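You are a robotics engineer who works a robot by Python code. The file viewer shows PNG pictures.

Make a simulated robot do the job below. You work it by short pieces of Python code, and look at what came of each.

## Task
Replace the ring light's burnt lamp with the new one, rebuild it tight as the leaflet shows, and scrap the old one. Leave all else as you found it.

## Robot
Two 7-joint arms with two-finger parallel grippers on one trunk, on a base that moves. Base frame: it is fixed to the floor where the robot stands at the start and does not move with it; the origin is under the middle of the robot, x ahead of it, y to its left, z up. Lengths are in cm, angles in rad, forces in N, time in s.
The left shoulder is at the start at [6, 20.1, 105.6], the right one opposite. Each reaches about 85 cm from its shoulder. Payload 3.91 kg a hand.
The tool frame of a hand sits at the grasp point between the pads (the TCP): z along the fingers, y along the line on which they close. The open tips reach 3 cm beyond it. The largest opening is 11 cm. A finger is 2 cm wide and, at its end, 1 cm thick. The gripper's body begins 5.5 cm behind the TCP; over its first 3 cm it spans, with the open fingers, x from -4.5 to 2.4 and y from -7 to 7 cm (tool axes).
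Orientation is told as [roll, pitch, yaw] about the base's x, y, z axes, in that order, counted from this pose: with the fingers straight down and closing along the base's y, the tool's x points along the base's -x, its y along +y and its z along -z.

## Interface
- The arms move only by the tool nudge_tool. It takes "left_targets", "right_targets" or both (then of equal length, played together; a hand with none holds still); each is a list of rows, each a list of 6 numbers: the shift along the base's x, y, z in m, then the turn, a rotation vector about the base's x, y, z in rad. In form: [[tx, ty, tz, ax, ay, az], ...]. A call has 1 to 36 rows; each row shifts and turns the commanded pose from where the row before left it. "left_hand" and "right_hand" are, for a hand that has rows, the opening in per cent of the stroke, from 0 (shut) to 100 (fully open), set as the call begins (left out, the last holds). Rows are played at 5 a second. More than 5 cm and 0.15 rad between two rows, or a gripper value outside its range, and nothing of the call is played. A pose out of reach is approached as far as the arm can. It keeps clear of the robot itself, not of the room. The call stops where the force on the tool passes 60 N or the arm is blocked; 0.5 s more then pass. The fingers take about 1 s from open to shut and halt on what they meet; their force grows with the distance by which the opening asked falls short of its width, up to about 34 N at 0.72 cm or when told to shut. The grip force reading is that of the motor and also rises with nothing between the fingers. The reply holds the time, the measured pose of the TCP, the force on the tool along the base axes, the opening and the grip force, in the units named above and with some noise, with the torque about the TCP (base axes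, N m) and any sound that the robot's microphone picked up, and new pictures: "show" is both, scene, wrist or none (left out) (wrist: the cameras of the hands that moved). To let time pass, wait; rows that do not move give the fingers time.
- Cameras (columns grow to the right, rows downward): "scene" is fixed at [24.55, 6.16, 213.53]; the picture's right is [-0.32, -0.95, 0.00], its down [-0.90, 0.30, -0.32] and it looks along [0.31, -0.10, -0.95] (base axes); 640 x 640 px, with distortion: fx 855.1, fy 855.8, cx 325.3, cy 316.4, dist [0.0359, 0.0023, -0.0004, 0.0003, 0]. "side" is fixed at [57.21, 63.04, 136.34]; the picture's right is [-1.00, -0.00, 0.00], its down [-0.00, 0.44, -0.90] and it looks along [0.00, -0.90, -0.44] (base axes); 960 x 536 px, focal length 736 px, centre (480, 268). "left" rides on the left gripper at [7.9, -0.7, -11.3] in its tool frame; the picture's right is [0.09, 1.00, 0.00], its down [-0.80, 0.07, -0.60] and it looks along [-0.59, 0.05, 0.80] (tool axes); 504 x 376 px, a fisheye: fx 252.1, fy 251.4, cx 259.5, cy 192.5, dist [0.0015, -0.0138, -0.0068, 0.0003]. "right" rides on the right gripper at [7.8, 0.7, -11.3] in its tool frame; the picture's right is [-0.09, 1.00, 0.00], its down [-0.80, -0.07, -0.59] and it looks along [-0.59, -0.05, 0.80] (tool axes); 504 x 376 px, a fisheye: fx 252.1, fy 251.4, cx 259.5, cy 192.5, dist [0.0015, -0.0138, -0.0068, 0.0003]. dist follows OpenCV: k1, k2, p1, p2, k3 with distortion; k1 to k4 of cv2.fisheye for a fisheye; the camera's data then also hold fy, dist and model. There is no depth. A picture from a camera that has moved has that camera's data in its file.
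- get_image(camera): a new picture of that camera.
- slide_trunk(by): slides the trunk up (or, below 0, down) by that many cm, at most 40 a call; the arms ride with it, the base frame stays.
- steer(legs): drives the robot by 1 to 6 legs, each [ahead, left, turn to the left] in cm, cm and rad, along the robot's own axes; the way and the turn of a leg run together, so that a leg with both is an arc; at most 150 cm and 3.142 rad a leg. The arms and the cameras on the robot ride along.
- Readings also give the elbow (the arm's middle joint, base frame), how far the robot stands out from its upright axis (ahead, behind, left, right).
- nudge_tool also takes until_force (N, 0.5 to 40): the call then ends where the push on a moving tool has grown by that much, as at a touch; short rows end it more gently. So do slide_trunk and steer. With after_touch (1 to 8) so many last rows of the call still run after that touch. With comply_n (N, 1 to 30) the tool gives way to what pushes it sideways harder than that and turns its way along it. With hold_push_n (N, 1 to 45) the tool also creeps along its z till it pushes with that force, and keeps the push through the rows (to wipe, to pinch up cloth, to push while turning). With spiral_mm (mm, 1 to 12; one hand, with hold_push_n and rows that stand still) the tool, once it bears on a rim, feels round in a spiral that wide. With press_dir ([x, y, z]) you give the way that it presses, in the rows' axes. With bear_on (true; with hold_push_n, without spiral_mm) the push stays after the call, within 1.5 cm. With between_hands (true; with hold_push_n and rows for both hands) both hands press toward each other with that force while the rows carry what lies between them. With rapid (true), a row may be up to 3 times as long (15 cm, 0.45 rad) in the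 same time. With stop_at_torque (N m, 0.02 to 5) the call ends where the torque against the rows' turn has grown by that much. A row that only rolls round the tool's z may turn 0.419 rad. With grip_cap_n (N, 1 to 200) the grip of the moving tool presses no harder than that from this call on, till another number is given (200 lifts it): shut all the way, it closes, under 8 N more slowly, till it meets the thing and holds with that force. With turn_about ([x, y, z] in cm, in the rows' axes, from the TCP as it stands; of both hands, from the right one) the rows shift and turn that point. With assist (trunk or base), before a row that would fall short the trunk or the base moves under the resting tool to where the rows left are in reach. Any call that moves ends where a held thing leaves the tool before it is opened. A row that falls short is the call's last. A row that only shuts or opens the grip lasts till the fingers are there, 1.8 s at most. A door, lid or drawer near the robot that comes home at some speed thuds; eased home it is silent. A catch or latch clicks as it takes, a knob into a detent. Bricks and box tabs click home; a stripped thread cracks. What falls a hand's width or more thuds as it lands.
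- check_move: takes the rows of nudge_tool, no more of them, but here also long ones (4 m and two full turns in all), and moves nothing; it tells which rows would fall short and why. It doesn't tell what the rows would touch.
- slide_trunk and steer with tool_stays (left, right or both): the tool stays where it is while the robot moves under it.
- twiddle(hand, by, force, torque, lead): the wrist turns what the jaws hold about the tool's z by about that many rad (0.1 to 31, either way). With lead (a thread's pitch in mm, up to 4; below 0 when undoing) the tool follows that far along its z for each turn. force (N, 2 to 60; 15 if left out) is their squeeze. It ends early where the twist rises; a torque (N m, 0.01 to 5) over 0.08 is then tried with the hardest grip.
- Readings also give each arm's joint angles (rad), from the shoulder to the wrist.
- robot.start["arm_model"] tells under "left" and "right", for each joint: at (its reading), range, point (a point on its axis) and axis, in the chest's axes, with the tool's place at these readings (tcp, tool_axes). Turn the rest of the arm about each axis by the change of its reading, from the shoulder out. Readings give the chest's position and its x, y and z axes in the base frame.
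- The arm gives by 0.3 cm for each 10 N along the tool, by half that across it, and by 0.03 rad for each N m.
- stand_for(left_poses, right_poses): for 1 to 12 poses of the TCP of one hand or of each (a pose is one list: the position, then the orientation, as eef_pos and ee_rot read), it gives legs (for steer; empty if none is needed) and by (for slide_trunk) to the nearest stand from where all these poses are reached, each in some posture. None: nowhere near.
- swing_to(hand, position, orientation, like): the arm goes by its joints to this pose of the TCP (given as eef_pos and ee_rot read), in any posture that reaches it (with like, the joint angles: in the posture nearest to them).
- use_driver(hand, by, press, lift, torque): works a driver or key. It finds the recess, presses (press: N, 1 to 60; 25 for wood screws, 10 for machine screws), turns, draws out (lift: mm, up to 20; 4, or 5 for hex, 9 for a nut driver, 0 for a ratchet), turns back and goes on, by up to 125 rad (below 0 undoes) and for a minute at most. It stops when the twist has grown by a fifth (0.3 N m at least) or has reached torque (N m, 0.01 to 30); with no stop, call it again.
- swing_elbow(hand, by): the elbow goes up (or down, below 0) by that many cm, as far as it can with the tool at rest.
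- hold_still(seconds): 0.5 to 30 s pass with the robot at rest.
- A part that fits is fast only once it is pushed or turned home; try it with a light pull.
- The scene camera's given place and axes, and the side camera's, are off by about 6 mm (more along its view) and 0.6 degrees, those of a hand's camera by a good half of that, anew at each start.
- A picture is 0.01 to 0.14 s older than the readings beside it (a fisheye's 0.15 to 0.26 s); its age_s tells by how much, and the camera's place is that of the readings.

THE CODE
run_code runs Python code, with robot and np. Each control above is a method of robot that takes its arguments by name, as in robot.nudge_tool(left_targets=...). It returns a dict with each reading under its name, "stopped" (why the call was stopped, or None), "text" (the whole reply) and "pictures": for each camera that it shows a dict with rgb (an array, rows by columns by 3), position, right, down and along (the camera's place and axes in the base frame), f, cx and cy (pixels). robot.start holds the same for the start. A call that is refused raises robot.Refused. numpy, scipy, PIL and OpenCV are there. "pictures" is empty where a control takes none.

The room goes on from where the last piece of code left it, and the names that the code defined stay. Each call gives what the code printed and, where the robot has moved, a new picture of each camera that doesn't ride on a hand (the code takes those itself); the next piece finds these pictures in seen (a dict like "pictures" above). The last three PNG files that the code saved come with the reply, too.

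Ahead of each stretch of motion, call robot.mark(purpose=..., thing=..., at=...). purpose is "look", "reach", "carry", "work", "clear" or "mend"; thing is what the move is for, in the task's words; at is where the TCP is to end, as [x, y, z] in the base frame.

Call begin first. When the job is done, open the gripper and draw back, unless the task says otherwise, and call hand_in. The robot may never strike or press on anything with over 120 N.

Request:
begin()

```text
The code runs in /workdir/runs/start0.
time: 0.0
left_eef_pos: [36.04, 11.49, 120.33]
left_ee_rot: [0.001, 0.001, 0.001]
left_contact_force: [-0.1, -0.8, 0.3]
left_wrist_torque: [0.0, -0.01, 0.01]
left_width: 10.98
left_grasp_force: 0.0
left_joint angles: [-0.675, 0.148, -0.093, 1.529, -0.278, 1.658, 0.586]
left_elbow: [9.66, 28.76, 138.38]
right_eef_pos: [39.81, -20.26, 112.5]
right_ee_rot: [-0.001, -0.001, -0.001]
right_contact_force: [0.3, -0.5, 0.6]
right_wrist_torque: [0.02, 0.01, 0.0]
right_width: 11.0
right_grasp_force: 0.1
right_joint angles: [-0.082, 0.14, 0.216, 1.681, -0.368, 1.44, 0.368]
right_elbow: [10.69, -31.36, 137.17]
trunk travel left (down, up): [-50.0, 9.0]
robot x, y, heading: [0.1, 0.16, 0.005]
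stands out: [44.6, 28.7, 36.2, 38.4]
chest position: [0.13, 0.05, 105.54]
chest axes: [[1.0, 0.0, -0.0013], [0.0, 1.0, 0.0002], [0.0013, -0.0002, 1.0]]
at 0 s; pictures: scene, side
```

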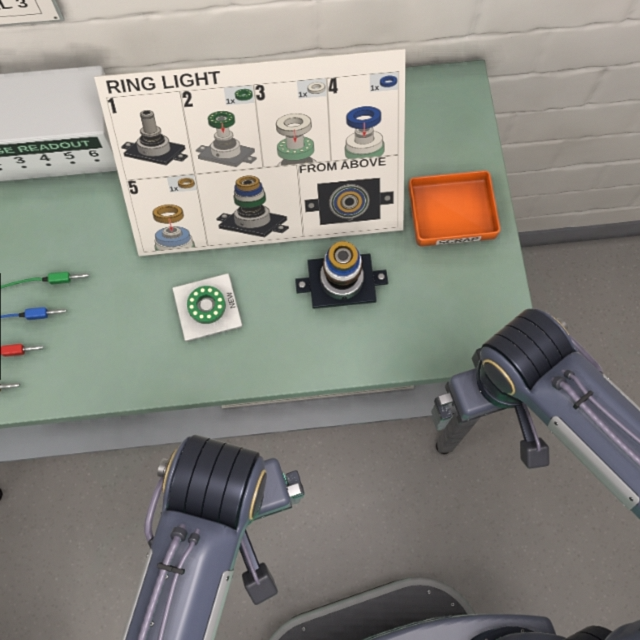

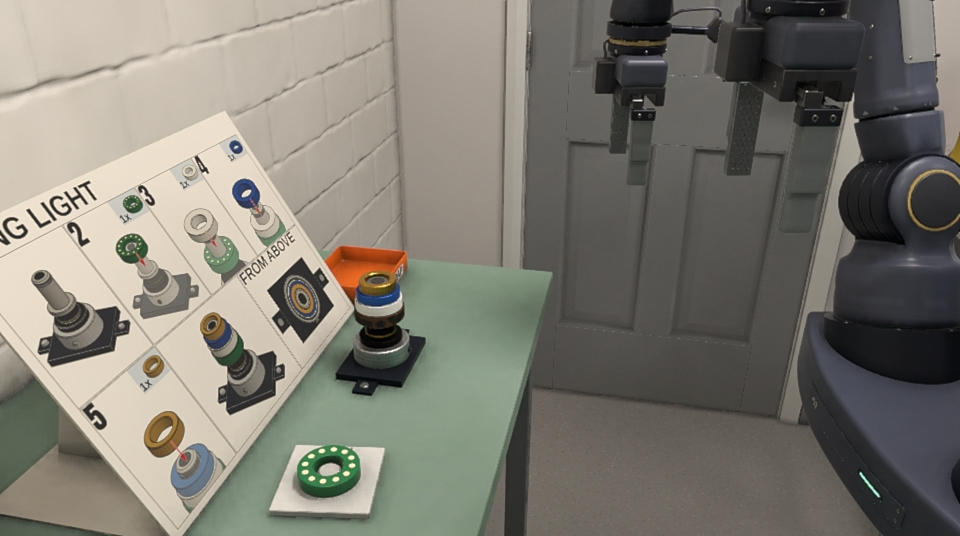

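```python
from PIL import Image
import cv2
print(robot.start.keys())
P=robot.start['pictures']
for k,v in P.items(): print(k,{a:(b if a!='rgb' else b.shape) for a,b in v.items()})
def crop(img,box,s,name):
    im=Image.fromarray(img).crop(box); im=im.resize((int(im.width*s),int(im.height*s)),Image.LANCZOS); im.save(name)
crop(P['scene']['rgb'],(90,40,420,270),4,'a.png')
crop(P['side']['rgb'],(0,100,480,536),2.6,'b.png')
crop(P['scene']['rgb'],(160,160,520,350),4,'c.png')
print(robot.start['arm_model'])
```

```text
dict_keys(['stopped', 'text', 'time', 'left_eef_pos', 'left_ee_rot', 'left_contact_force', 'left_wrist_torque', 'left_width', 'left_grasp_force', 'left_joint angles', 'left_elbow', 'right_eef_pos', 'right_ee_rot', 'right_contact_force', 'right_wrist_torque', 'right_width', 'right_grasp_force', 'right_joint angles', 'right_elbow', 'trunk travel left (down, up)', 'robot x, y, heading', 'stands out', 'chest position', 'chest axes', 'pictures', 'arm_model'])
scene {'position': array([ 24.55,   6.16, 213.53]), 'right': array([-0.3175, -0.9483,  0.    ]), 'down': array([-0.8969,  0.3002, -0.3248]), 'along': array([ 0.308 , -0.1031, -0.9458]), 'f': 855.1, 'cx': 325.3, 'cy': 316.4, 'fy': 855.8, 'dist': array([ 0.0359,  0.0023, -0.0004,  0.0003,  0.    ]), 'model': 'radial', 'age_s': 0.136, 'rgb': (640, 640, 3)}
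right {'position': array([ 31.95, -19.42, 123.71]), 'right': array([8.800e-02, 9.961e-01, 4.000e-04]), 'down': array([ 0.8019, -0.0711,  0.5933]), 'along': array([ 0.591, -0.052, -0.805]), 'f': 252.1, 'cx': 259.5, 'cy': 192.5, 'fy': 251.4, 'dist': array([ 0.0015, -0.0138, -0.0068,  0.0003]), 'model': 'fisheye', 'age_s': 0.179, 'rgb': (376, 504, 3)}
left {'position': array([ 28.16,  10.75, 131.36]), 'right': array([-8.86e-02,  9.96e-01,  1.00e-04]), 'down': array([0.8008, 0.0712, 0.5947]), 'along': array([ 0.5924,  0.0528, -0.8039]), 'f': 252.1, 'cx': 259.5, 'cy': 192.5, 'fy': 251.4, 'dist': array([ 0.0015, -0.0138, -0.0068,  0.0003]), 'model': 'fisheye', 'age_s': 0.226, 'rgb': (376, 504, 3)}
side {'position': array([ 57.21,  63.04, 136.34]), 'right': array([-1.    , -0.0039,  0.    ]), 'down': array([-0.0017,  0.4365, -0.8997]), 'along': array([ 0.0035, -0.8997, -0.4365]), 'f': 736.3, 'cx': 480.0, 'cy': 268.0, 'age_s': 0.12, 'rgb': (536, 960, 3)}
{'left': {'at': [-0.67544, 0.14783, -0.09163, 1.52961, -0.27803, 1.65894, 0.58591], 'range': [[-2.25147, 2.25147], [-1.46608, 2.05949], [-2.56563, 2.56563], [0.03491, 2.6529], [-2.86234, 2.86234], [-2.00713, 2.00713], [-3.00197, 3.00197]], 'point': [[5.88, 14.64, -15.09], [5.87, 20.16, 0.03], [7.02, 22.72, 9.77], [9.71, 28.7, 32.5], [18.0, 23.21, 33.39], [35.6, 11.52, 35.29], [35.61, 11.52, 28.29]], 'axis': [[-0.0012, 0.3431, 0.9393], [0.6256, 0.7331, -0.2669], [-0.1138, -0.2528, -0.9608], [0.5523, 0.7878, -0.2727], [-0.8299, 0.5508, -0.0894], [0.553, 0.8332, 0.0008], [-0.0017, 0.0002, 1.0]], 'slides': [False, False, False, False, False, False, False], 'tcp': [35.64, 11.52, 14.79], 'tool_axes': [[-1.0, 0.0, -0.0017], [0.0, 1.0, -0.0002], [0.0017, -0.0002, -1.0]]}, 'right': {'at': [-0.08186, 0.1405, 0.21694, 1.67988, -0.36739, 1.44042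, 0.36861], 'range': [[-2.25147, 2.25147], [-1.46608, 2.05949], [-2.56563, 2.56563], [0.03491, 2.6529], [-2.86234, 2.86234], [-2.00713, 2.00713], [-3.00197, 3.00197]], 'point': [[5.88, -14.61, -15.09], [5.87, -20.12, 0.03], [7.27, -23.45, 9.51], [10.54, -31.23, 31.61], [19.78, -27.67, 30.33], [39.42, -20.11, 27.61], [39.43, -20.11, 20.61]], 'axis': [[0.0012, 0.3427, -0.9394], [-0.0821, 0.9363, 0.3415], [0.1383, -0.3286, 0.9343], [-0.2926, 0.8877, 0.3555], [0.9255, 0.3564, -0.1282], [-0.3595, 0.9332, -0.0007], [0.0019, 0.0, -1.0]], 'slides': [False, False, False, False, False, False, False], 'tcp': [39.46, -20.11, 7.11], 'tool_axes': [[-1.0, 0.0008, -0.0019], [0.0008, 1.0, 0.0], [0.0019, 0.0, -1.0]]}}
at 0 s; pictures: a.png, b.png, c.png
```

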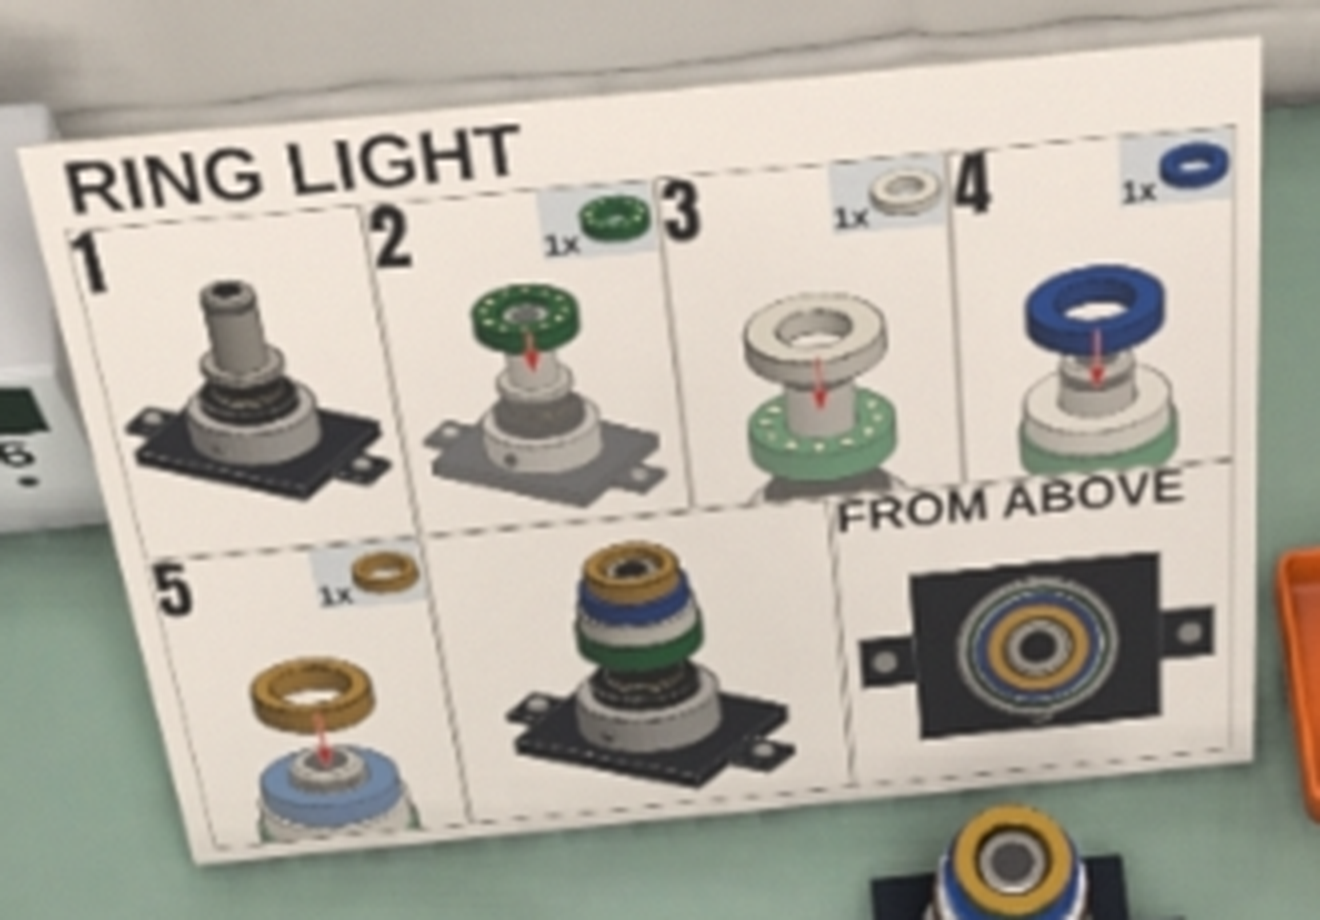

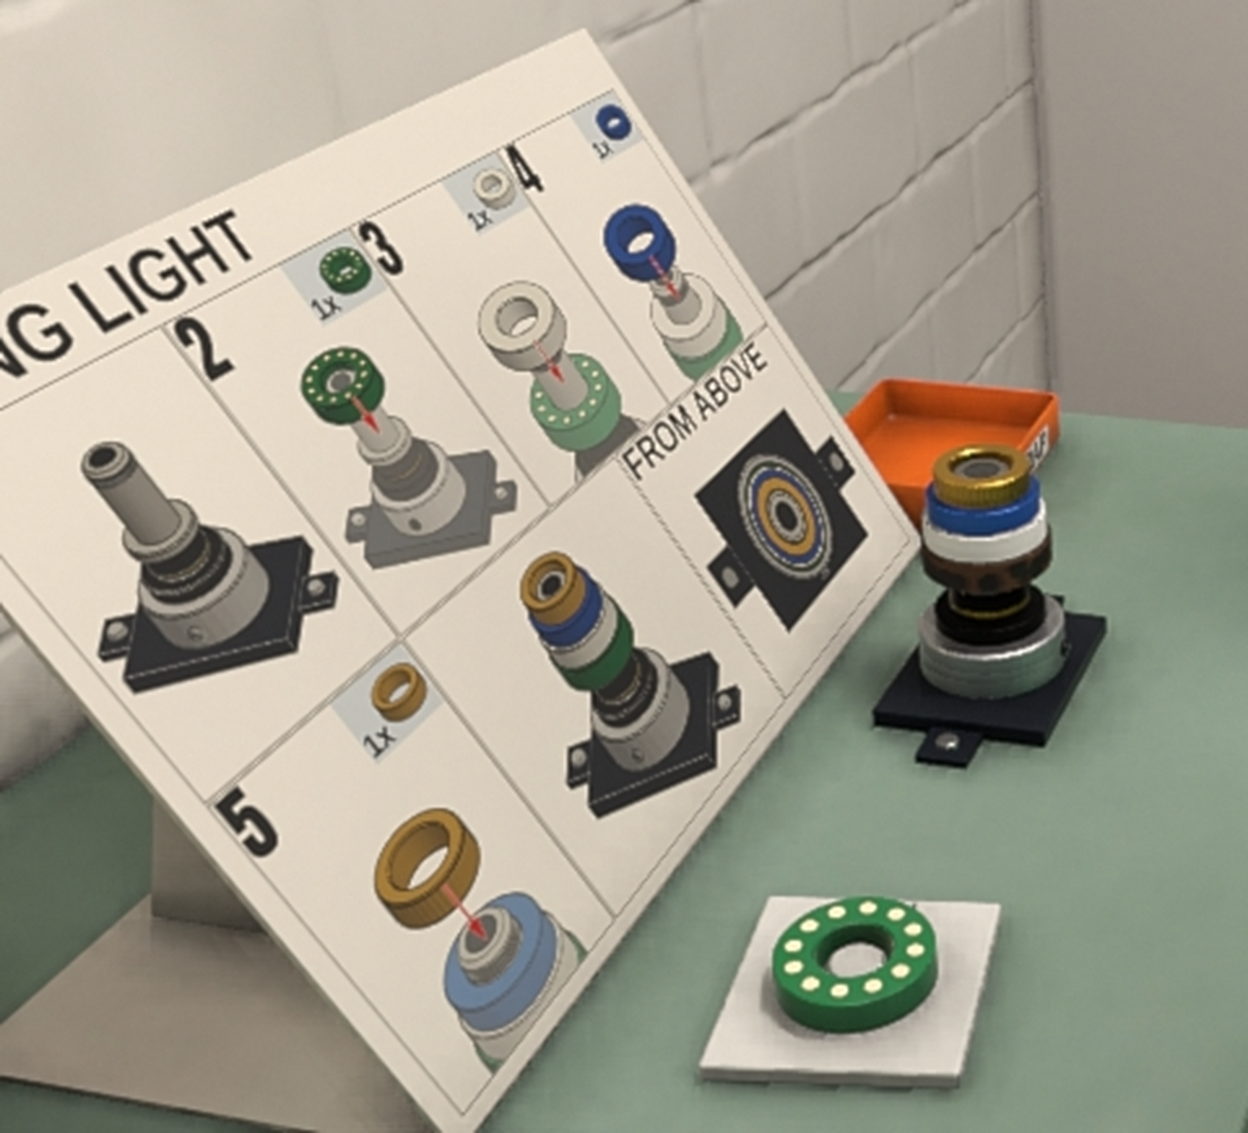

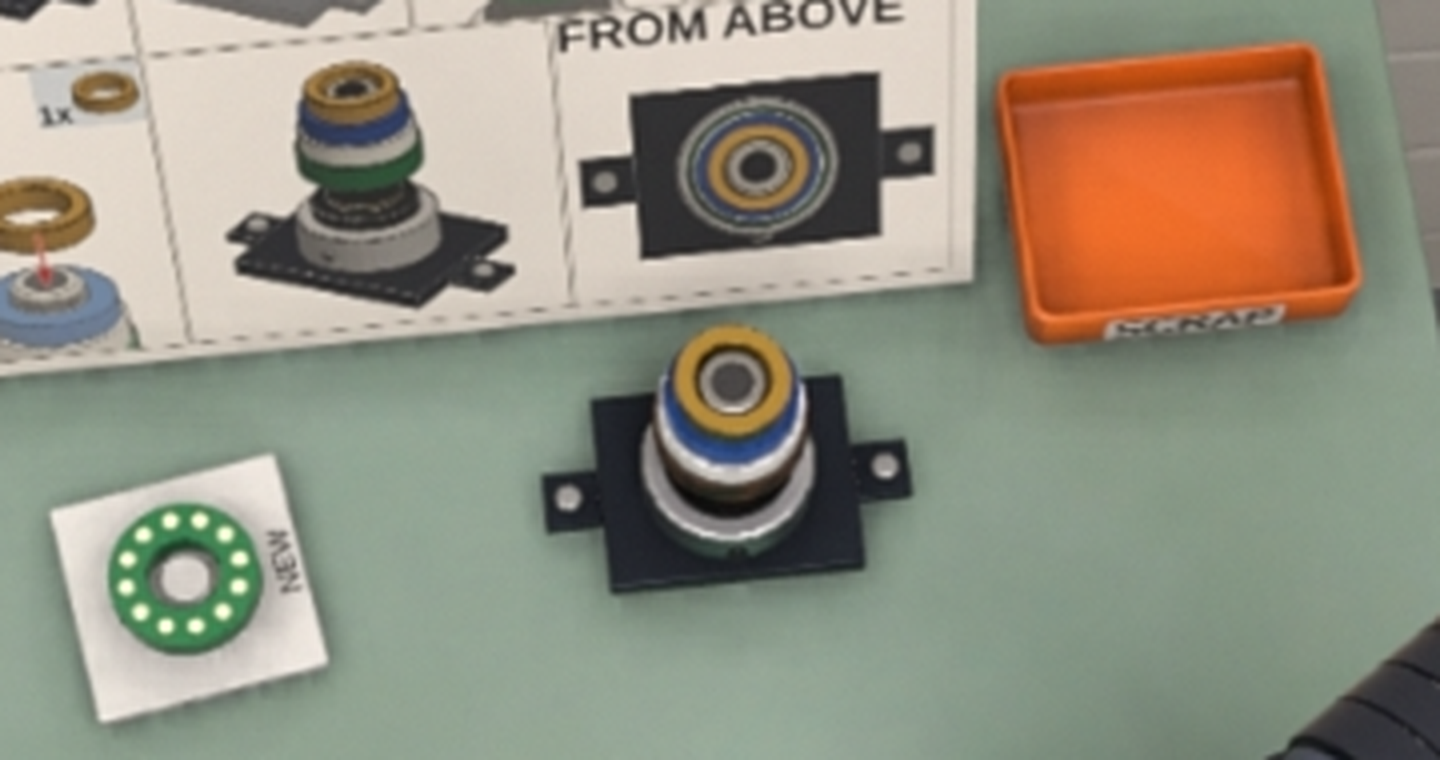

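```python
def getim(cam):
    r=robot.get_image(camera=cam)
    return r['pictures'][cam]
def avg(cam,n=6):
    ps=[getim(cam) for _ in range(n)]
    p=dict(ps[-1]); p['rgb']=np.mean([q['rgb'].astype(float) for q in ps],0).round().astype(np.uint8); return p
SC=avg('scene'); SD=avg('side')
crop(SD['rgb'],(320,255,440,405),8,'a.png')
crop(SC['rgb'],(285,225,400,320),10,'b.png')
L=getim('left');R=getim('right')
Image.fromarray(np.hstack([L['rgb'],R['rgb']])).resize((2016,752),Image.LANCZOS).save('c.png')
```

```text
at 0 s; pictures: a.png, b.png
```

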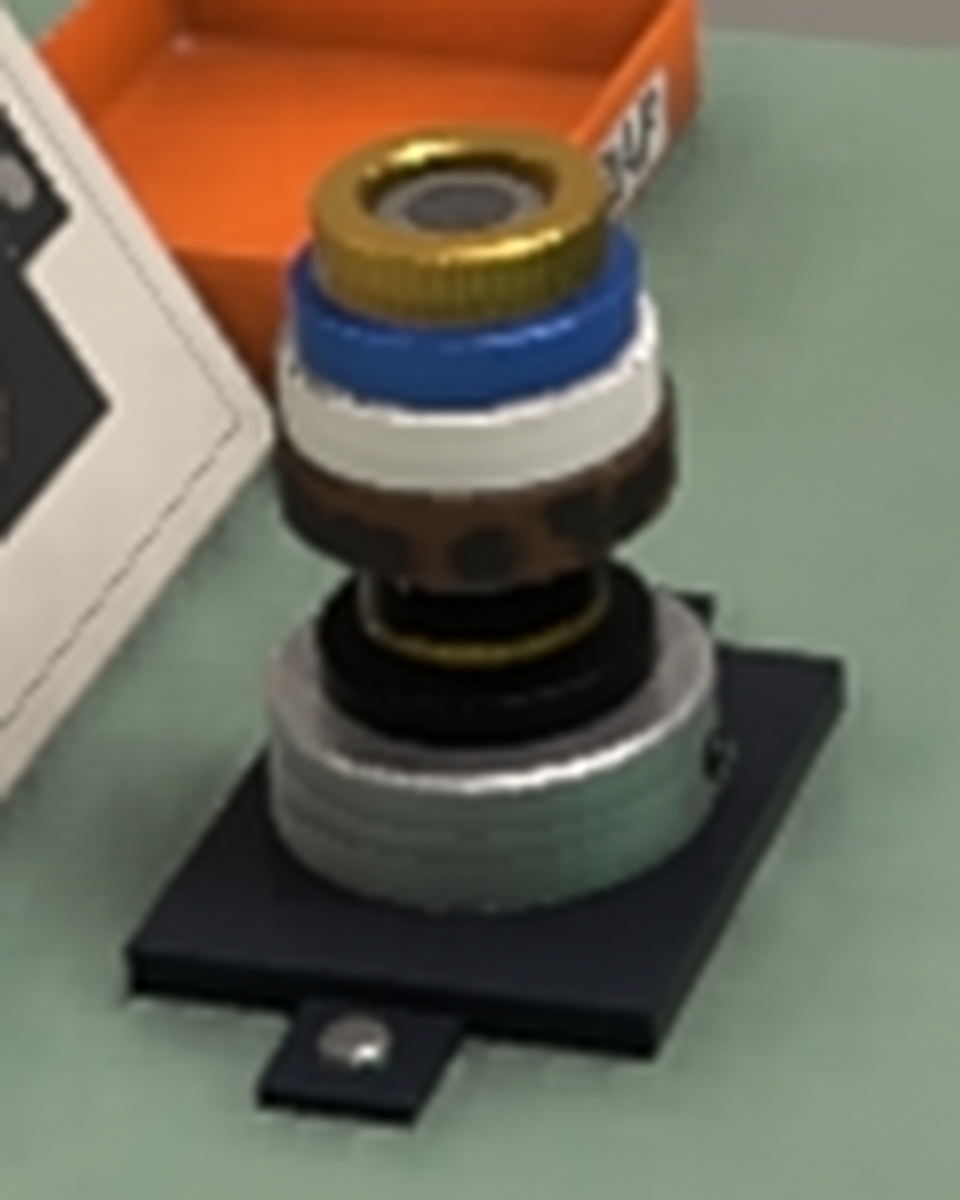

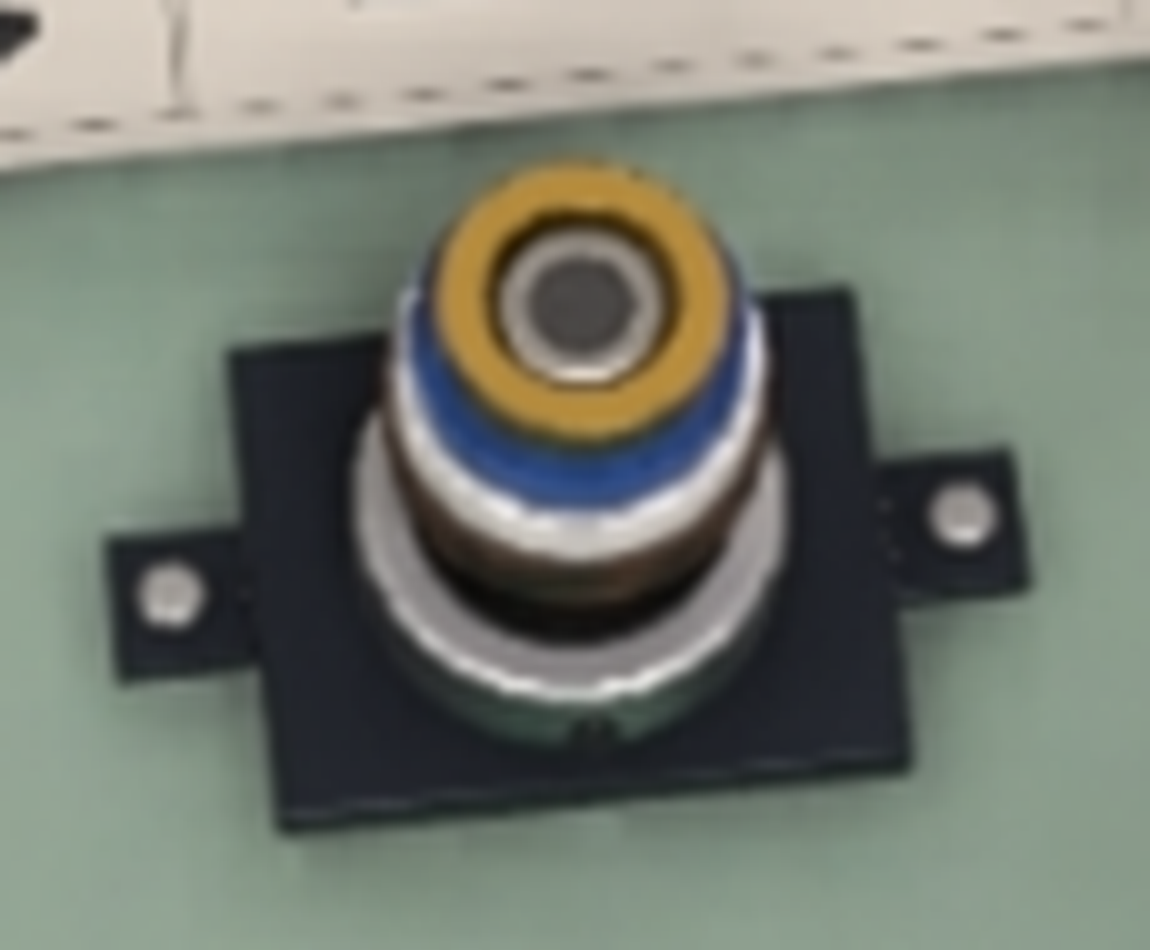

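View /workdir/runs/start0/c.png

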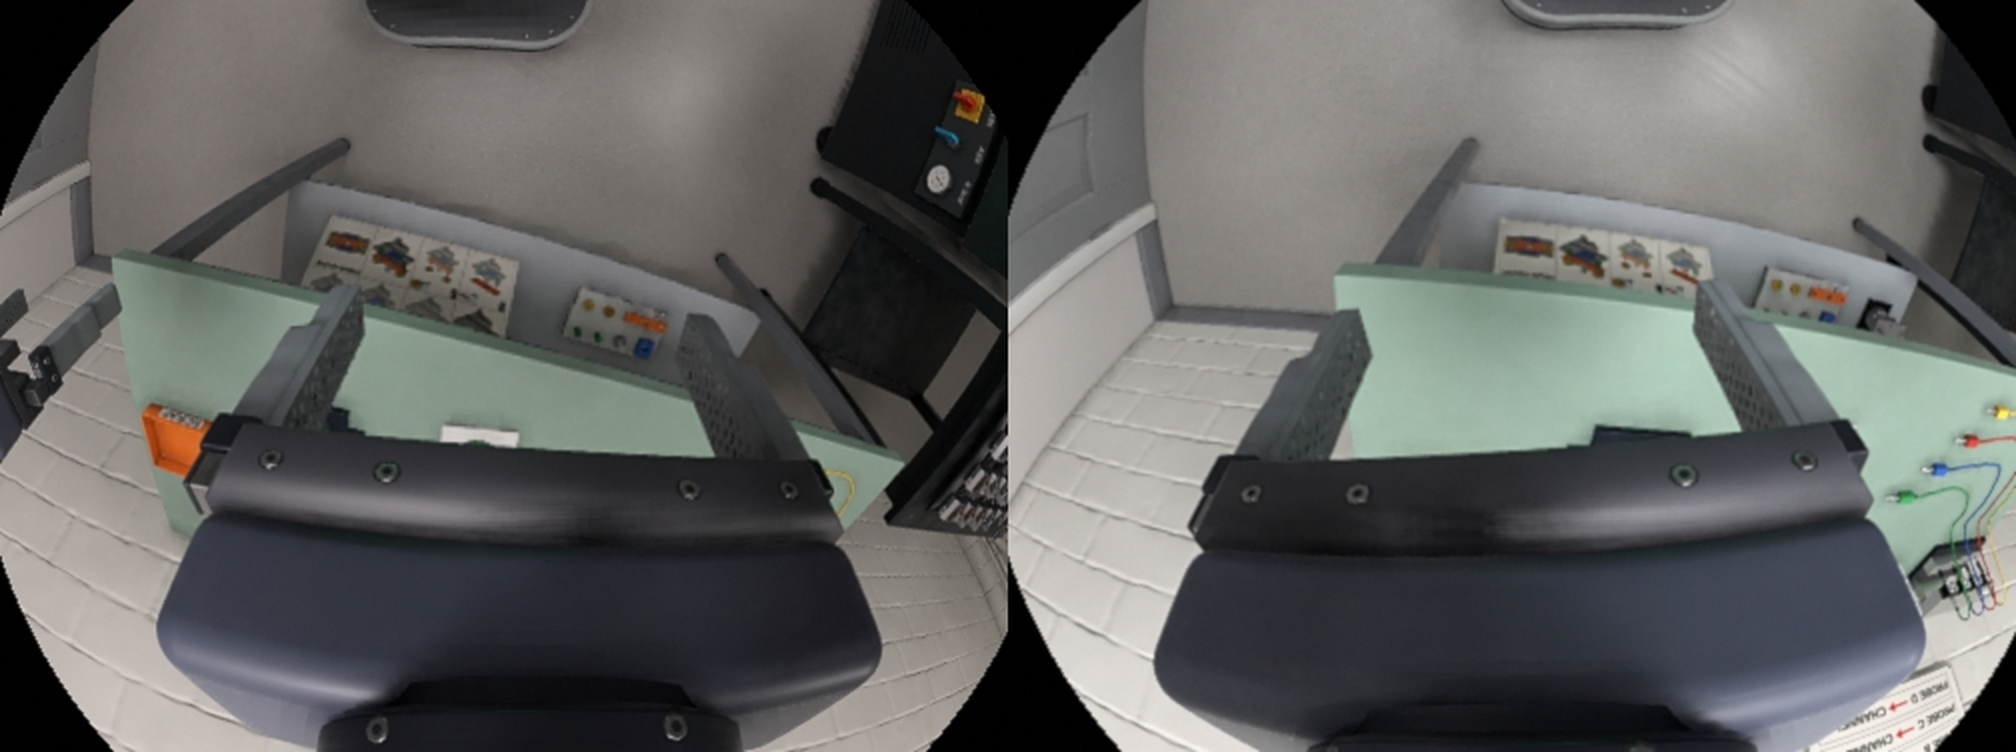

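```python
from scipy.spatial.transform import Rotation as Rot
from scipy.optimize import least_squares
np.set_printoptions(precision=2,suppress=True)
def axes(p):
    M=np.array([p['right'],p['down'],p['along']],float)
    U,S,Vt=np.linalg.svd(M); return U@Vt
def proj(p,X):
    X=np.atleast_2d(np.array(X,float)); c=(X-p['position'])@axes(p).T
    fx=p['f'];fy=p.get('fy',fx); m=p.get('model')
    if m=='fisheye':
        r=np.hypot(c[:,0],c[:,1]); th=np.arctan2(r,c[:,2]); k=p['dist']
        td=th*(1+k[0]*th**2+k[1]*th**4+k[2]*th**6+k[3]*th**8)
        x=td*c[:,0]/np.maximum(r,1e-9);y=td*c[:,1]/np.maximum(r,1e-9)
    else:
        x=c[:,0]/c[:,2];y=c[:,1]/c[:,2]
        if m=='radial':
            k1,k2,p1,p2,k3=p['dist'];r2=x*x+y*y;g=1+k1*r2+k2*r2**2+k3*r2**3
            x,y=x*g+2*p1*x*y+p2*(r2+2*x*x), y*g+p1*(r2+2*y*y)+2*p2*x*y
    return np.c_[fx*x+p['cx'],fy*y+p['cy']]
def ray(p,uv):
    fx=p['f'];fy=p.get('fy',fx); m=p.get('model')
    x=(uv[0]-p['cx'])/fx;y=(uv[1]-p['cy'])/fy
    if m=='fisheye':
        td=np.hypot(x,y);th=td;k=p['dist']
        for _ in range(20): th=td/(1+k[0]*th**2+k[1]*th**4+k[2]*th**6+k[3]*th**8)
        d=np.array([np.sin(th)*x/max(td,1e-9),np.sin(th)*y/max(td,1e-9),np.cos(th)])
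    else:
        if m=='radial':
            K=np.eye(3); x,y=cv2.undistortPoints(np.array([[[x,y]]],float),K,np.array(p['dist'],float))[0,0]
        d=np.array([x,y,1.])
    d=axes(p).T@d; return d/np.linalg.norm(d)
def onz(p,uv,z):
    d=ray(p,uv);return p['position']+d*(z-p['position'][2])/d[2]
def tri(obs):
    A=np.zeros((3,3));b=np.zeros(3)
    for p,uv in obs:
        d=ray(p,uv);M=np.eye(3)-np.outer(d,d);A+=M;b+=M@p['position']
    X=np.linalg.solve(A,b)
    return X,[ (proj(p,X)[0]-uv).round(1) for p,uv in obs]
# crop coords -> pixel (centre convention: pixel index)
def c2p(box,s,xy): return np.array([box[0]+xy[0]/s-0.5,box[1]+xy[1]/s-0.5])
bs=(320,255);bc=(285,225)
pairs={'post top':((460,203),(582,304)),'nut top':((462,192),(582,298)),'screw L':((355,1040),(172,595)),'plate far-left':((127,950),(228,350)),'plate near-left':((657,1015),(278,815)),'plate near-right':((843,662),(910,757)),'tab':((258,1088),(105,540))}
for k,(a,b) in pairs.items(): print(k,*tri([(SD,c2p(bs,8,a)),(SC,c2p(bc,10,b))]))
crop(SD['rgb'],(255,430,400,530),8,'a.png')
crop(SC['rgb'],(160,260,260,350),10,'b.png')
```

```text
post top [ 69.63 -11.72  98.72] [array([-3.6, -1.4]), array([0.8, 2.9])]
nut top [ 69.61 -11.71  98.91] [array([-3.9, -1.5]), array([0.8, 3.1])]
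screw L [70.96 -5.6  88.66] [array([-4. , -1.4]), array([0.7, 3. ])]
plate far-left [74.56 -7.72 88.74] [array([-4.1, -1.5]), array([0.8, 3. ])]
plate near-left [66.82 -5.99 88.86] [array([-4.6, -1.7]), array([0.7, 3.5])]
plate near-right [ 64.78 -15.6   88.76] [array([-3.3, -1.2]), array([0.5, 2.7])]
tab [72.26 -4.92 88.33] [array([-4.3, -1.5]), array([0.8, 3.1])]
at 0 s; pictures: a.png, b.png
```

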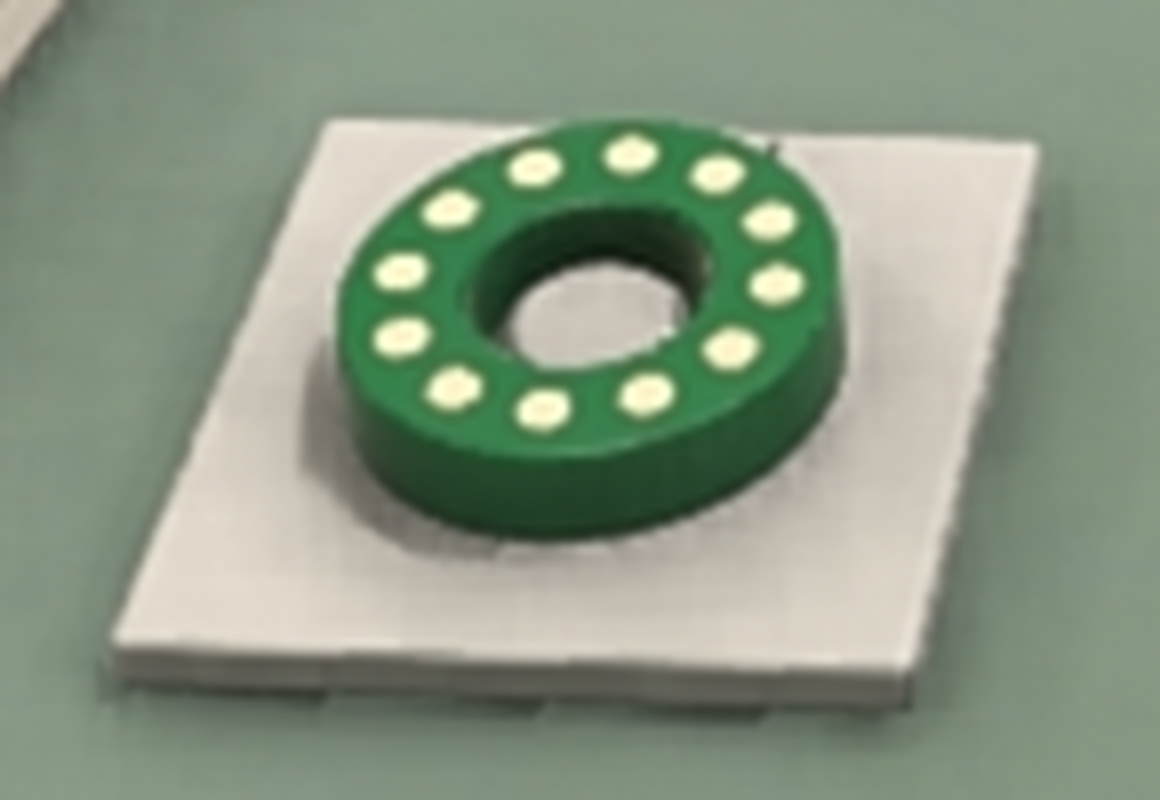

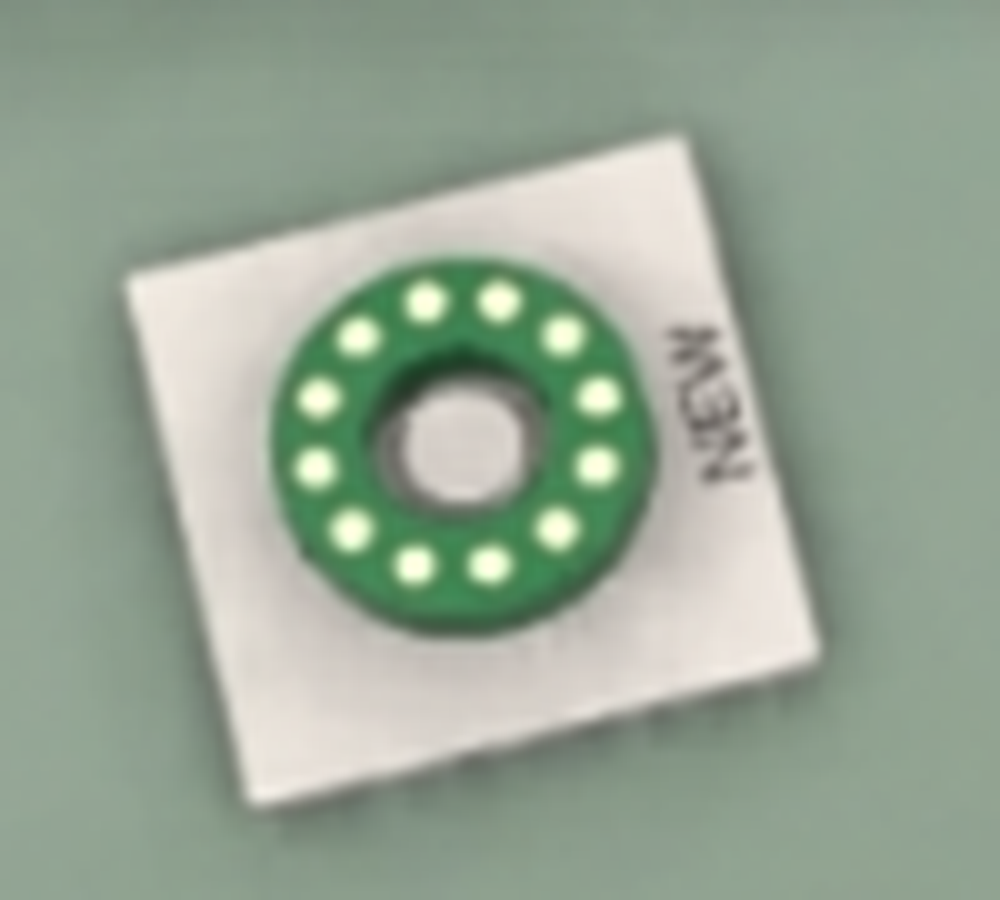

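```python
b1=(255,430);b2=(160,260)
pairs2={'lamp top':((588,280),(459,433)),'card FL':((112,640),(125,280)),'card FR':((328,118),(683,132)),'card NR':((1040,145),(822,655)),'card NL':((915,668),(252,805))}
for k,(a,b) in pairs2.items(): print(k,*tri([(SD,c2p(b1,8,a)),(SC,c2p(b2,10,b))]))
for k,(a,b) in {'leaf TR':((224.5,111),(405,49)),'leaf BR':((354,308),(403,230)),'leaf BL':((180,538),(139,255.5)),'tray NR':((406.5,251),(499.5,229)),'tray FR':((340,246),(489,171)),'table NR':((552,272),(541,360))}.items(): print(k,*tri([(SD,np.array(a)),(SC,np.array(b))]))
print('leaf TL',[onz(SC,(95,77),z) for z in (105,110,115)])
for uv in [(410,178),(489,171),(499.5,229),(417,239)]: print('tray',onz(SC,uv,90.8))
for uv in [(0,418),(200,403),(460,373)]: print('edge',onz(SC,uv,88))
# ring diameters and heights in side view
C=np.array([69.62,-11.72,0])
for nm,l,r in [('nut',312,610),('blue',290,640),('white',278,662),('lamp',275,677),('base',268,720)]:
    z=97
    d=(np.array([69.6,-11.7,z])-SD['position'])@SD['along']
    print(nm,(r-l)/8*d/736.3)
print('scene nut',(730-435)/10*((np.array([69.6,-11.7,98.9])-SC['position'])@SC['along'])/855, 'nut hole',(680-487)/10*((np.array([69.6,-11.7,98.9])-SC['position'])@SC['along'])/855,'post',(662-502)/10*((np.array([69.6,-11.7,98.9])-SC['position'])@SC['along'])/855)
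dd=((np.array([72,10,89.5])-SC['position'])@SC['along'])/855
print('new lamp', (655-270)/10*dd,'hole',(550-368)/10*dd)
```

```text
lamp top [72.04  9.47 90.23] [array([-5.5, -1.9]), array([0.9, 3.4])]
card FL [76.67 13.71 88.79] [array([-6., -2.]), array([1. , 3.4])]
card FR [76.32  4.78 88.75] [array([-5.3, -1.8]), array([1. , 3.4])]
card NR [67.38  5.25 88.74] [array([-5.1, -1.8]), array([0.7, 3.4])]
card NL [67.72 14.18 88.9 ] [array([-6.3, -2.2]), array([0.7, 3.8])]
leaf TR [ 89.57 -27.28 114.25] [array([-3.4, -1.6]), array([1.3, 3. ])]
leaf BR [ 74.88 -23.91  88.27] [array([-2.5, -0.9]), array([0.6, 2.2])]
leaf BL [83.33 17.15 88.94] [array([-7.7, -2.2]), array([1.5, 3.9])]
tray NR [ 69.15 -37.76  90.46] [array([-3.3, -1.2]), array([0.8, 3.2])]
tray FR [ 79.48 -40.21  90.11] [array([-2.3, -0.9]), array([0.6, 2.2])]
table NR [ 47.58 -36.22  87.83] [array([-5.2, -1.8]), array([0.6, 5.4])]
leaf TL [array([106.06,  14.71, 105.  ]), array([102.31,  14.32, 110.  ]), array([ 98.55,  13.93, 115.  ])]
tray [ 82.44 -27.55  90.8 ]
tray [ 79.57 -40.    90.8 ]
tray [ 69.58 -37.74  90.8 ]
tray [ 72.09 -24.89  90.8 ]
edge [65.64 43.31 88.  ]
edge [58.39 14.64 88.  ]
edge [ 50.35 -24.01  88.  ]
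nut 4.2728402475213905
blue 5.018436532323781
white 5.505941795463806
lamp 5.764032817126171
base 6.480952321743854
scene nut 4.2829797543859645 nut hole 2.802085059649123 post 2.3229720701754384
new lamp 5.922527947368422 hole 2.7997404842105262
at 0 s; pictures: none, as the robot has not moved
```

```python
def h(xy,right=False): return np.array([(xy[0]-(1008 if right else 0))/2-0.5,xy[1]/2-0.5])
print('leg foot R',tri([(L,h((345,143))),(R,h((1472,143),1))]), onz(L,h((345,143)),0),onz(SC,(443,450),0))
print('leg foot L',tri([(L,h((720,258))),(R,h((1858,222),1))]))
print('shelf corner R',tri([(L,h((300,181))),(R,h((1462,182),1))]))
print('shelf corner L',tri([(L,h((760,315))),(R,h((1915,268),1))]))
for z in (10,20,30):
    print(z,'base',onz(SC,(420,579),z),onz(SC,(465,610),z),onz(SC,(280,630),z),onz(L,h((480,48)),z),onz(R,h((1610,28),1),z))
for z in (20,30,40,50): print('shelf',z,onz(SC,(200,440),z),onz(SC,(430,418),z))
print(robot.stand_for(left_poses=[[72,9.5,92,0,0,0],[69.6,-11.7,106,0,0,0],[69.6,-11.7,97,0,0,0]],right_poses=[[76,-32.5,98,0,0,0],[69.6,-11.7,106,0,0,0],[69.6,-11.7,97,0,0,0]]))
Image.fromarray(SC['rgb']).resize((1280,1280),Image.LANCZOS).save('a.png')
```

```text
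leg foot R (array([ 50.23, -34.87,  -4.28]), [array([-0. , -0.5]), array([0.1, 0.5])]) [ 49.79 -33.42   0.  ] [ 51.24 -33.83   0.  ]
leg foot L (array([72.44, 72.6 ,  1.12]), [array([ 0.1, -1. ]), array([0.1, 1. ])])
shelf corner R (array([ 52.38, -33.35,  31.28]), [array([-0. , -0.5]), array([0.1, 0.6])])
shelf corner L (array([75.15, 74.36, 28.75]), [array([ 0.1, -2.7]), array([0.3, 2.6])])
10 base [ 24.3  -16.41  10.  ] [ 14.96 -23.64  10.  ] [24.08 16.96 10.  ] [24.29  1.42 10.  ] [23.74 -1.38 10.  ]
20 base [ 24.32 -15.3   20.  ] [ 15.43 -22.18  20.  ] [24.1  16.43 20.  ] [24.61  2.19 20.  ] [24.46 -2.97 20.  ]
30 base [ 24.33 -14.2   30.  ] [ 15.9  -20.71  30.  ] [24.13 15.9  30.  ] [24.93  2.96 30.  ] [25.18 -4.55 30.  ]
shelf 20 [68.43 21.56 20.  ] [ 56.56 -29.91  20.  ]
shelf 30 [66.16 20.76 30.  ] [ 54.9  -28.05  30.  ]
shelf 40 [63.9  19.97 40.  ] [ 53.25 -26.19  40.  ]
shelf 50 [61.63 19.17 50.  ] [ 51.6  -24.32  50.  ]
{'stopped': None, 'text': 'legs: [[22.5, -7.5, 0.0]]\nby: 0.0', 'legs': [[22.5, -7.5, 0.0]], 'by': 0.0, 'pictures': {}}
at 0 s; pictures: scene, side, a.png
```

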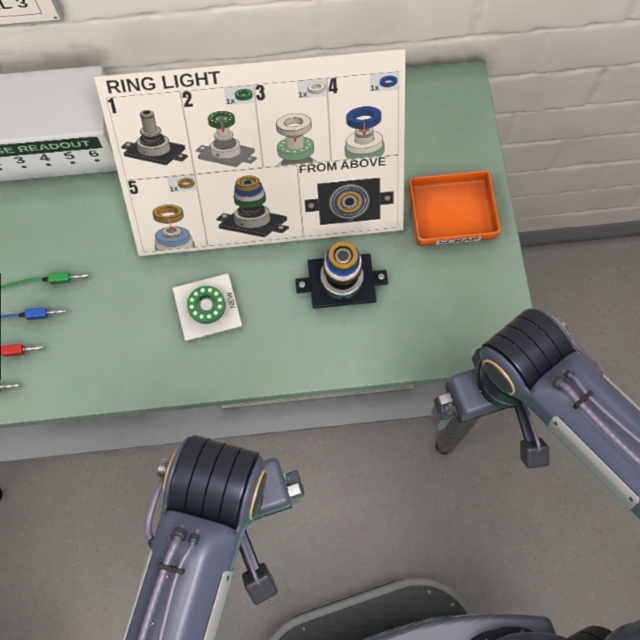

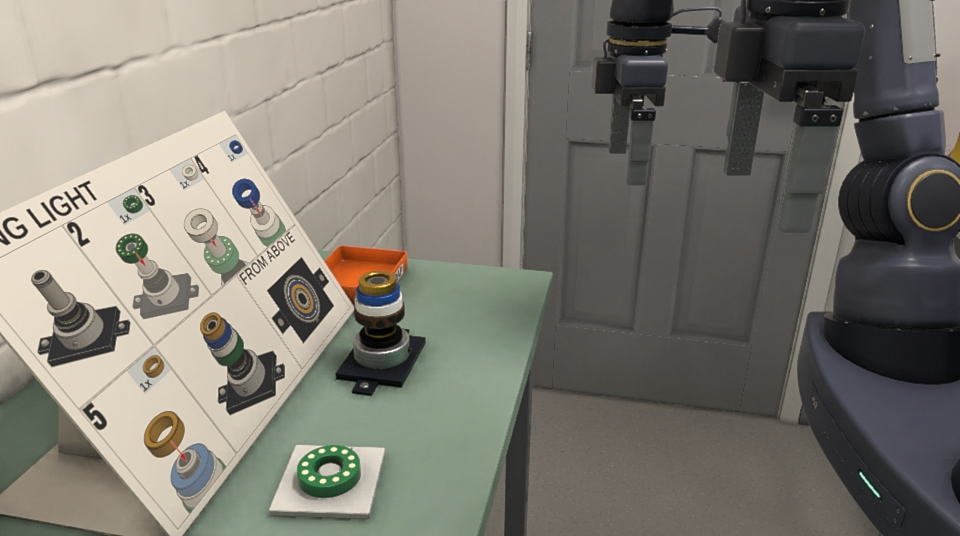

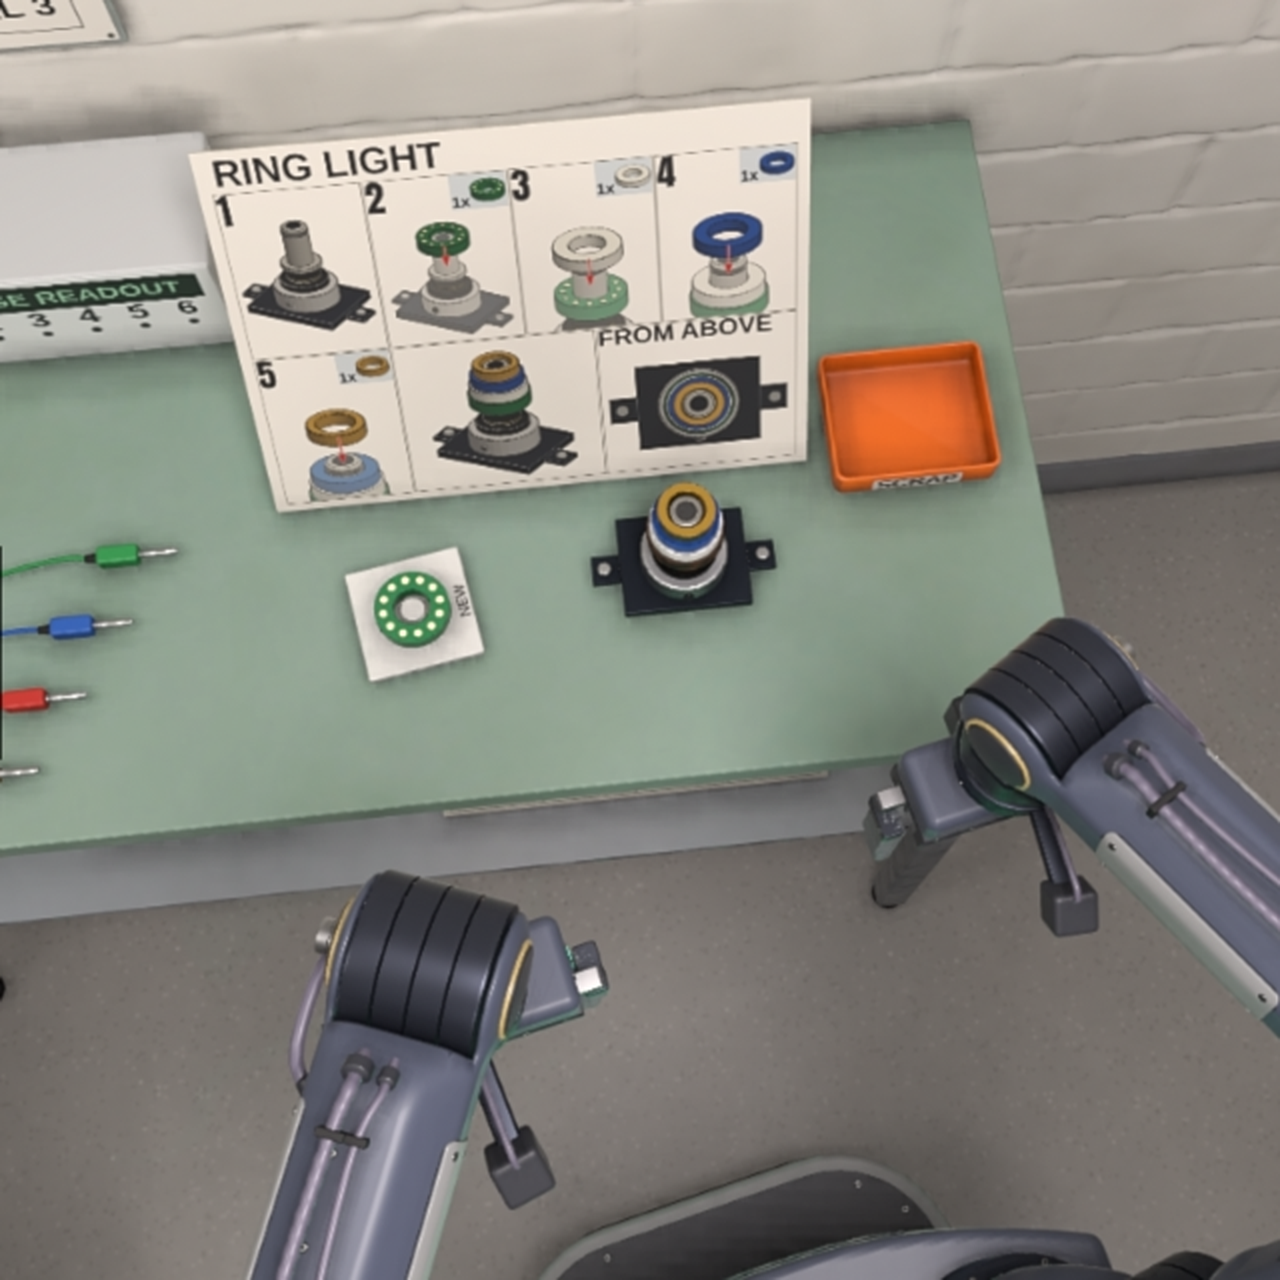

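```python
print('chest front',[onz(SC,(500,616),z) for z in (85,95,105)])
def brief(r,hands=('right',)):
    s='t=%.1f stopped=%s'%(r['time'],r['stopped'])
    for hd in hands:
        s+='\n %s pos %s rot %s F %s T %s w %.2f gf %.1f'%(hd,r[hd+'_eef_pos'],list(np.round(r[hd+'_ee_rot'],3)),r[hd+'_contact_force'],r[hd+'_wrist_torque'],r[hd+'_width'],r[hd+'_grasp_force'])
    print(s)
robot.mark(purpose='reach',thing="ring light's brass nut",at=[60.8,-25.3,112.5])
r=robot.steer(legs=[[21,-5,0]])
print(r['text'])
g=robot.get_image(camera='right'); print(g.keys()); print(g['text'])
```

```text
chest front [array([ 16.21, -17.04,  85.  ]), array([ 16.86, -15.24,  95.  ]), array([ 17.51, -13.43, 105.  ])]
time: 2.0
left_eef_pos: [56.79, 6.34, 120.32]
left_ee_rot: [0.001, 0.003, 0.001]
left_contact_force: [0.3, -0.5, 0.3]
left_wrist_torque: [0.03, 0.0, 0.0]
left_width: 10.98
left_grasp_force: 0.2
left_joint angles: [-0.675, 0.15, -0.093, 1.527, -0.278, 1.66, 0.585]
left_elbow: [30.85, 23.71, 138.13]
right_eef_pos: [60.49, -25.25, 112.57]
right_ee_rot: [-0.001, 0.001, -0.002]
right_contact_force: [-0.4, -0.6, 0.1]
right_wrist_torque: [0.01, -0.01, -0.01]
right_width: 11.0
right_grasp_force: 0.0
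right_joint angles: [-0.082, 0.141, 0.216, 1.677, -0.367, 1.442, 0.368]
right_elbow: [31.38, -36.02, 136.84]
trunk travel left (down, up): [-50.0, 9.0]
robot x, y, heading: [20.76, -4.83, 0.002]
stands out: [44.7, 28.7, 36.2, 38.4]
chest position: [20.92, -5.15, 105.63]
chest axes: [[1.0, -0.0001, -0.0017], [0.0001, 1.0, 0.0003], [0.0017, -0.0003, 1.0]]
dict_keys(['stopped', 'text', 'taken', 'pictures'])
taken
at 2 s; pictures: scene, side
```

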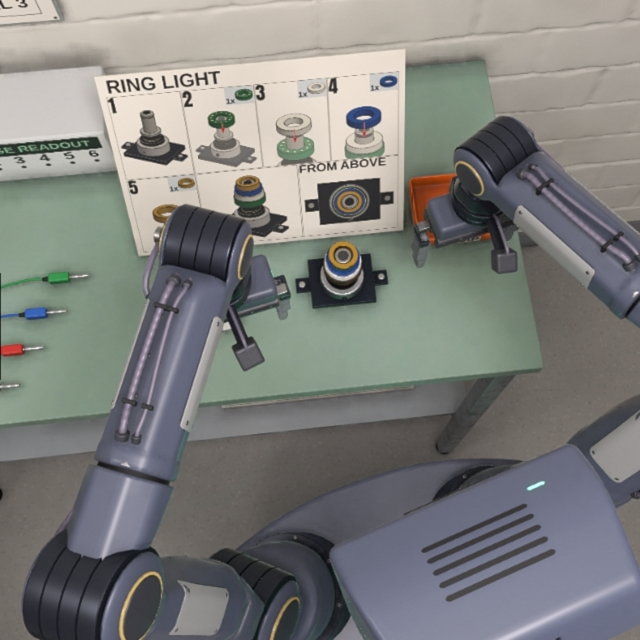

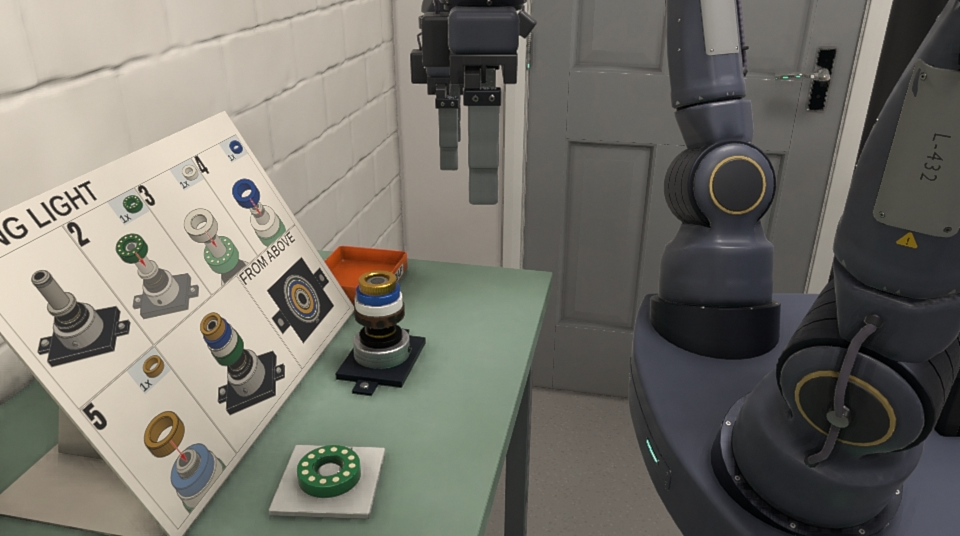

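```python
LAST=r
R1=avg('right',4);L1=avg('left',4);SD1=avg('side',4);SC1=avg('scene',4)
Image.fromarray(R1['rgb']).resize((1512,1128),Image.LANCZOS).save('a.png')
Image.fromarray(L1['rgb']).resize((1512,1128),Image.LANCZOS).save('b.png')
crop(SD1['rgb'],(400,60,540,220),7,'c.png')
print(R1['position'],L1['position'])
print(proj(R1,[[69.6,-11.7,98.9]])*3,proj(L1,[[69.6,-11.7,98.9],[72,9.5,90.2]])*3)
```

```text
[ 52.64 -24.53 123.9 ] [ 49.03   5.77 131.56]
[[1118.62  526.11]] [[420.95 503.47]
 [804.42 486.19]]
at 2 s; pictures: a.png, b.png, c.png
```

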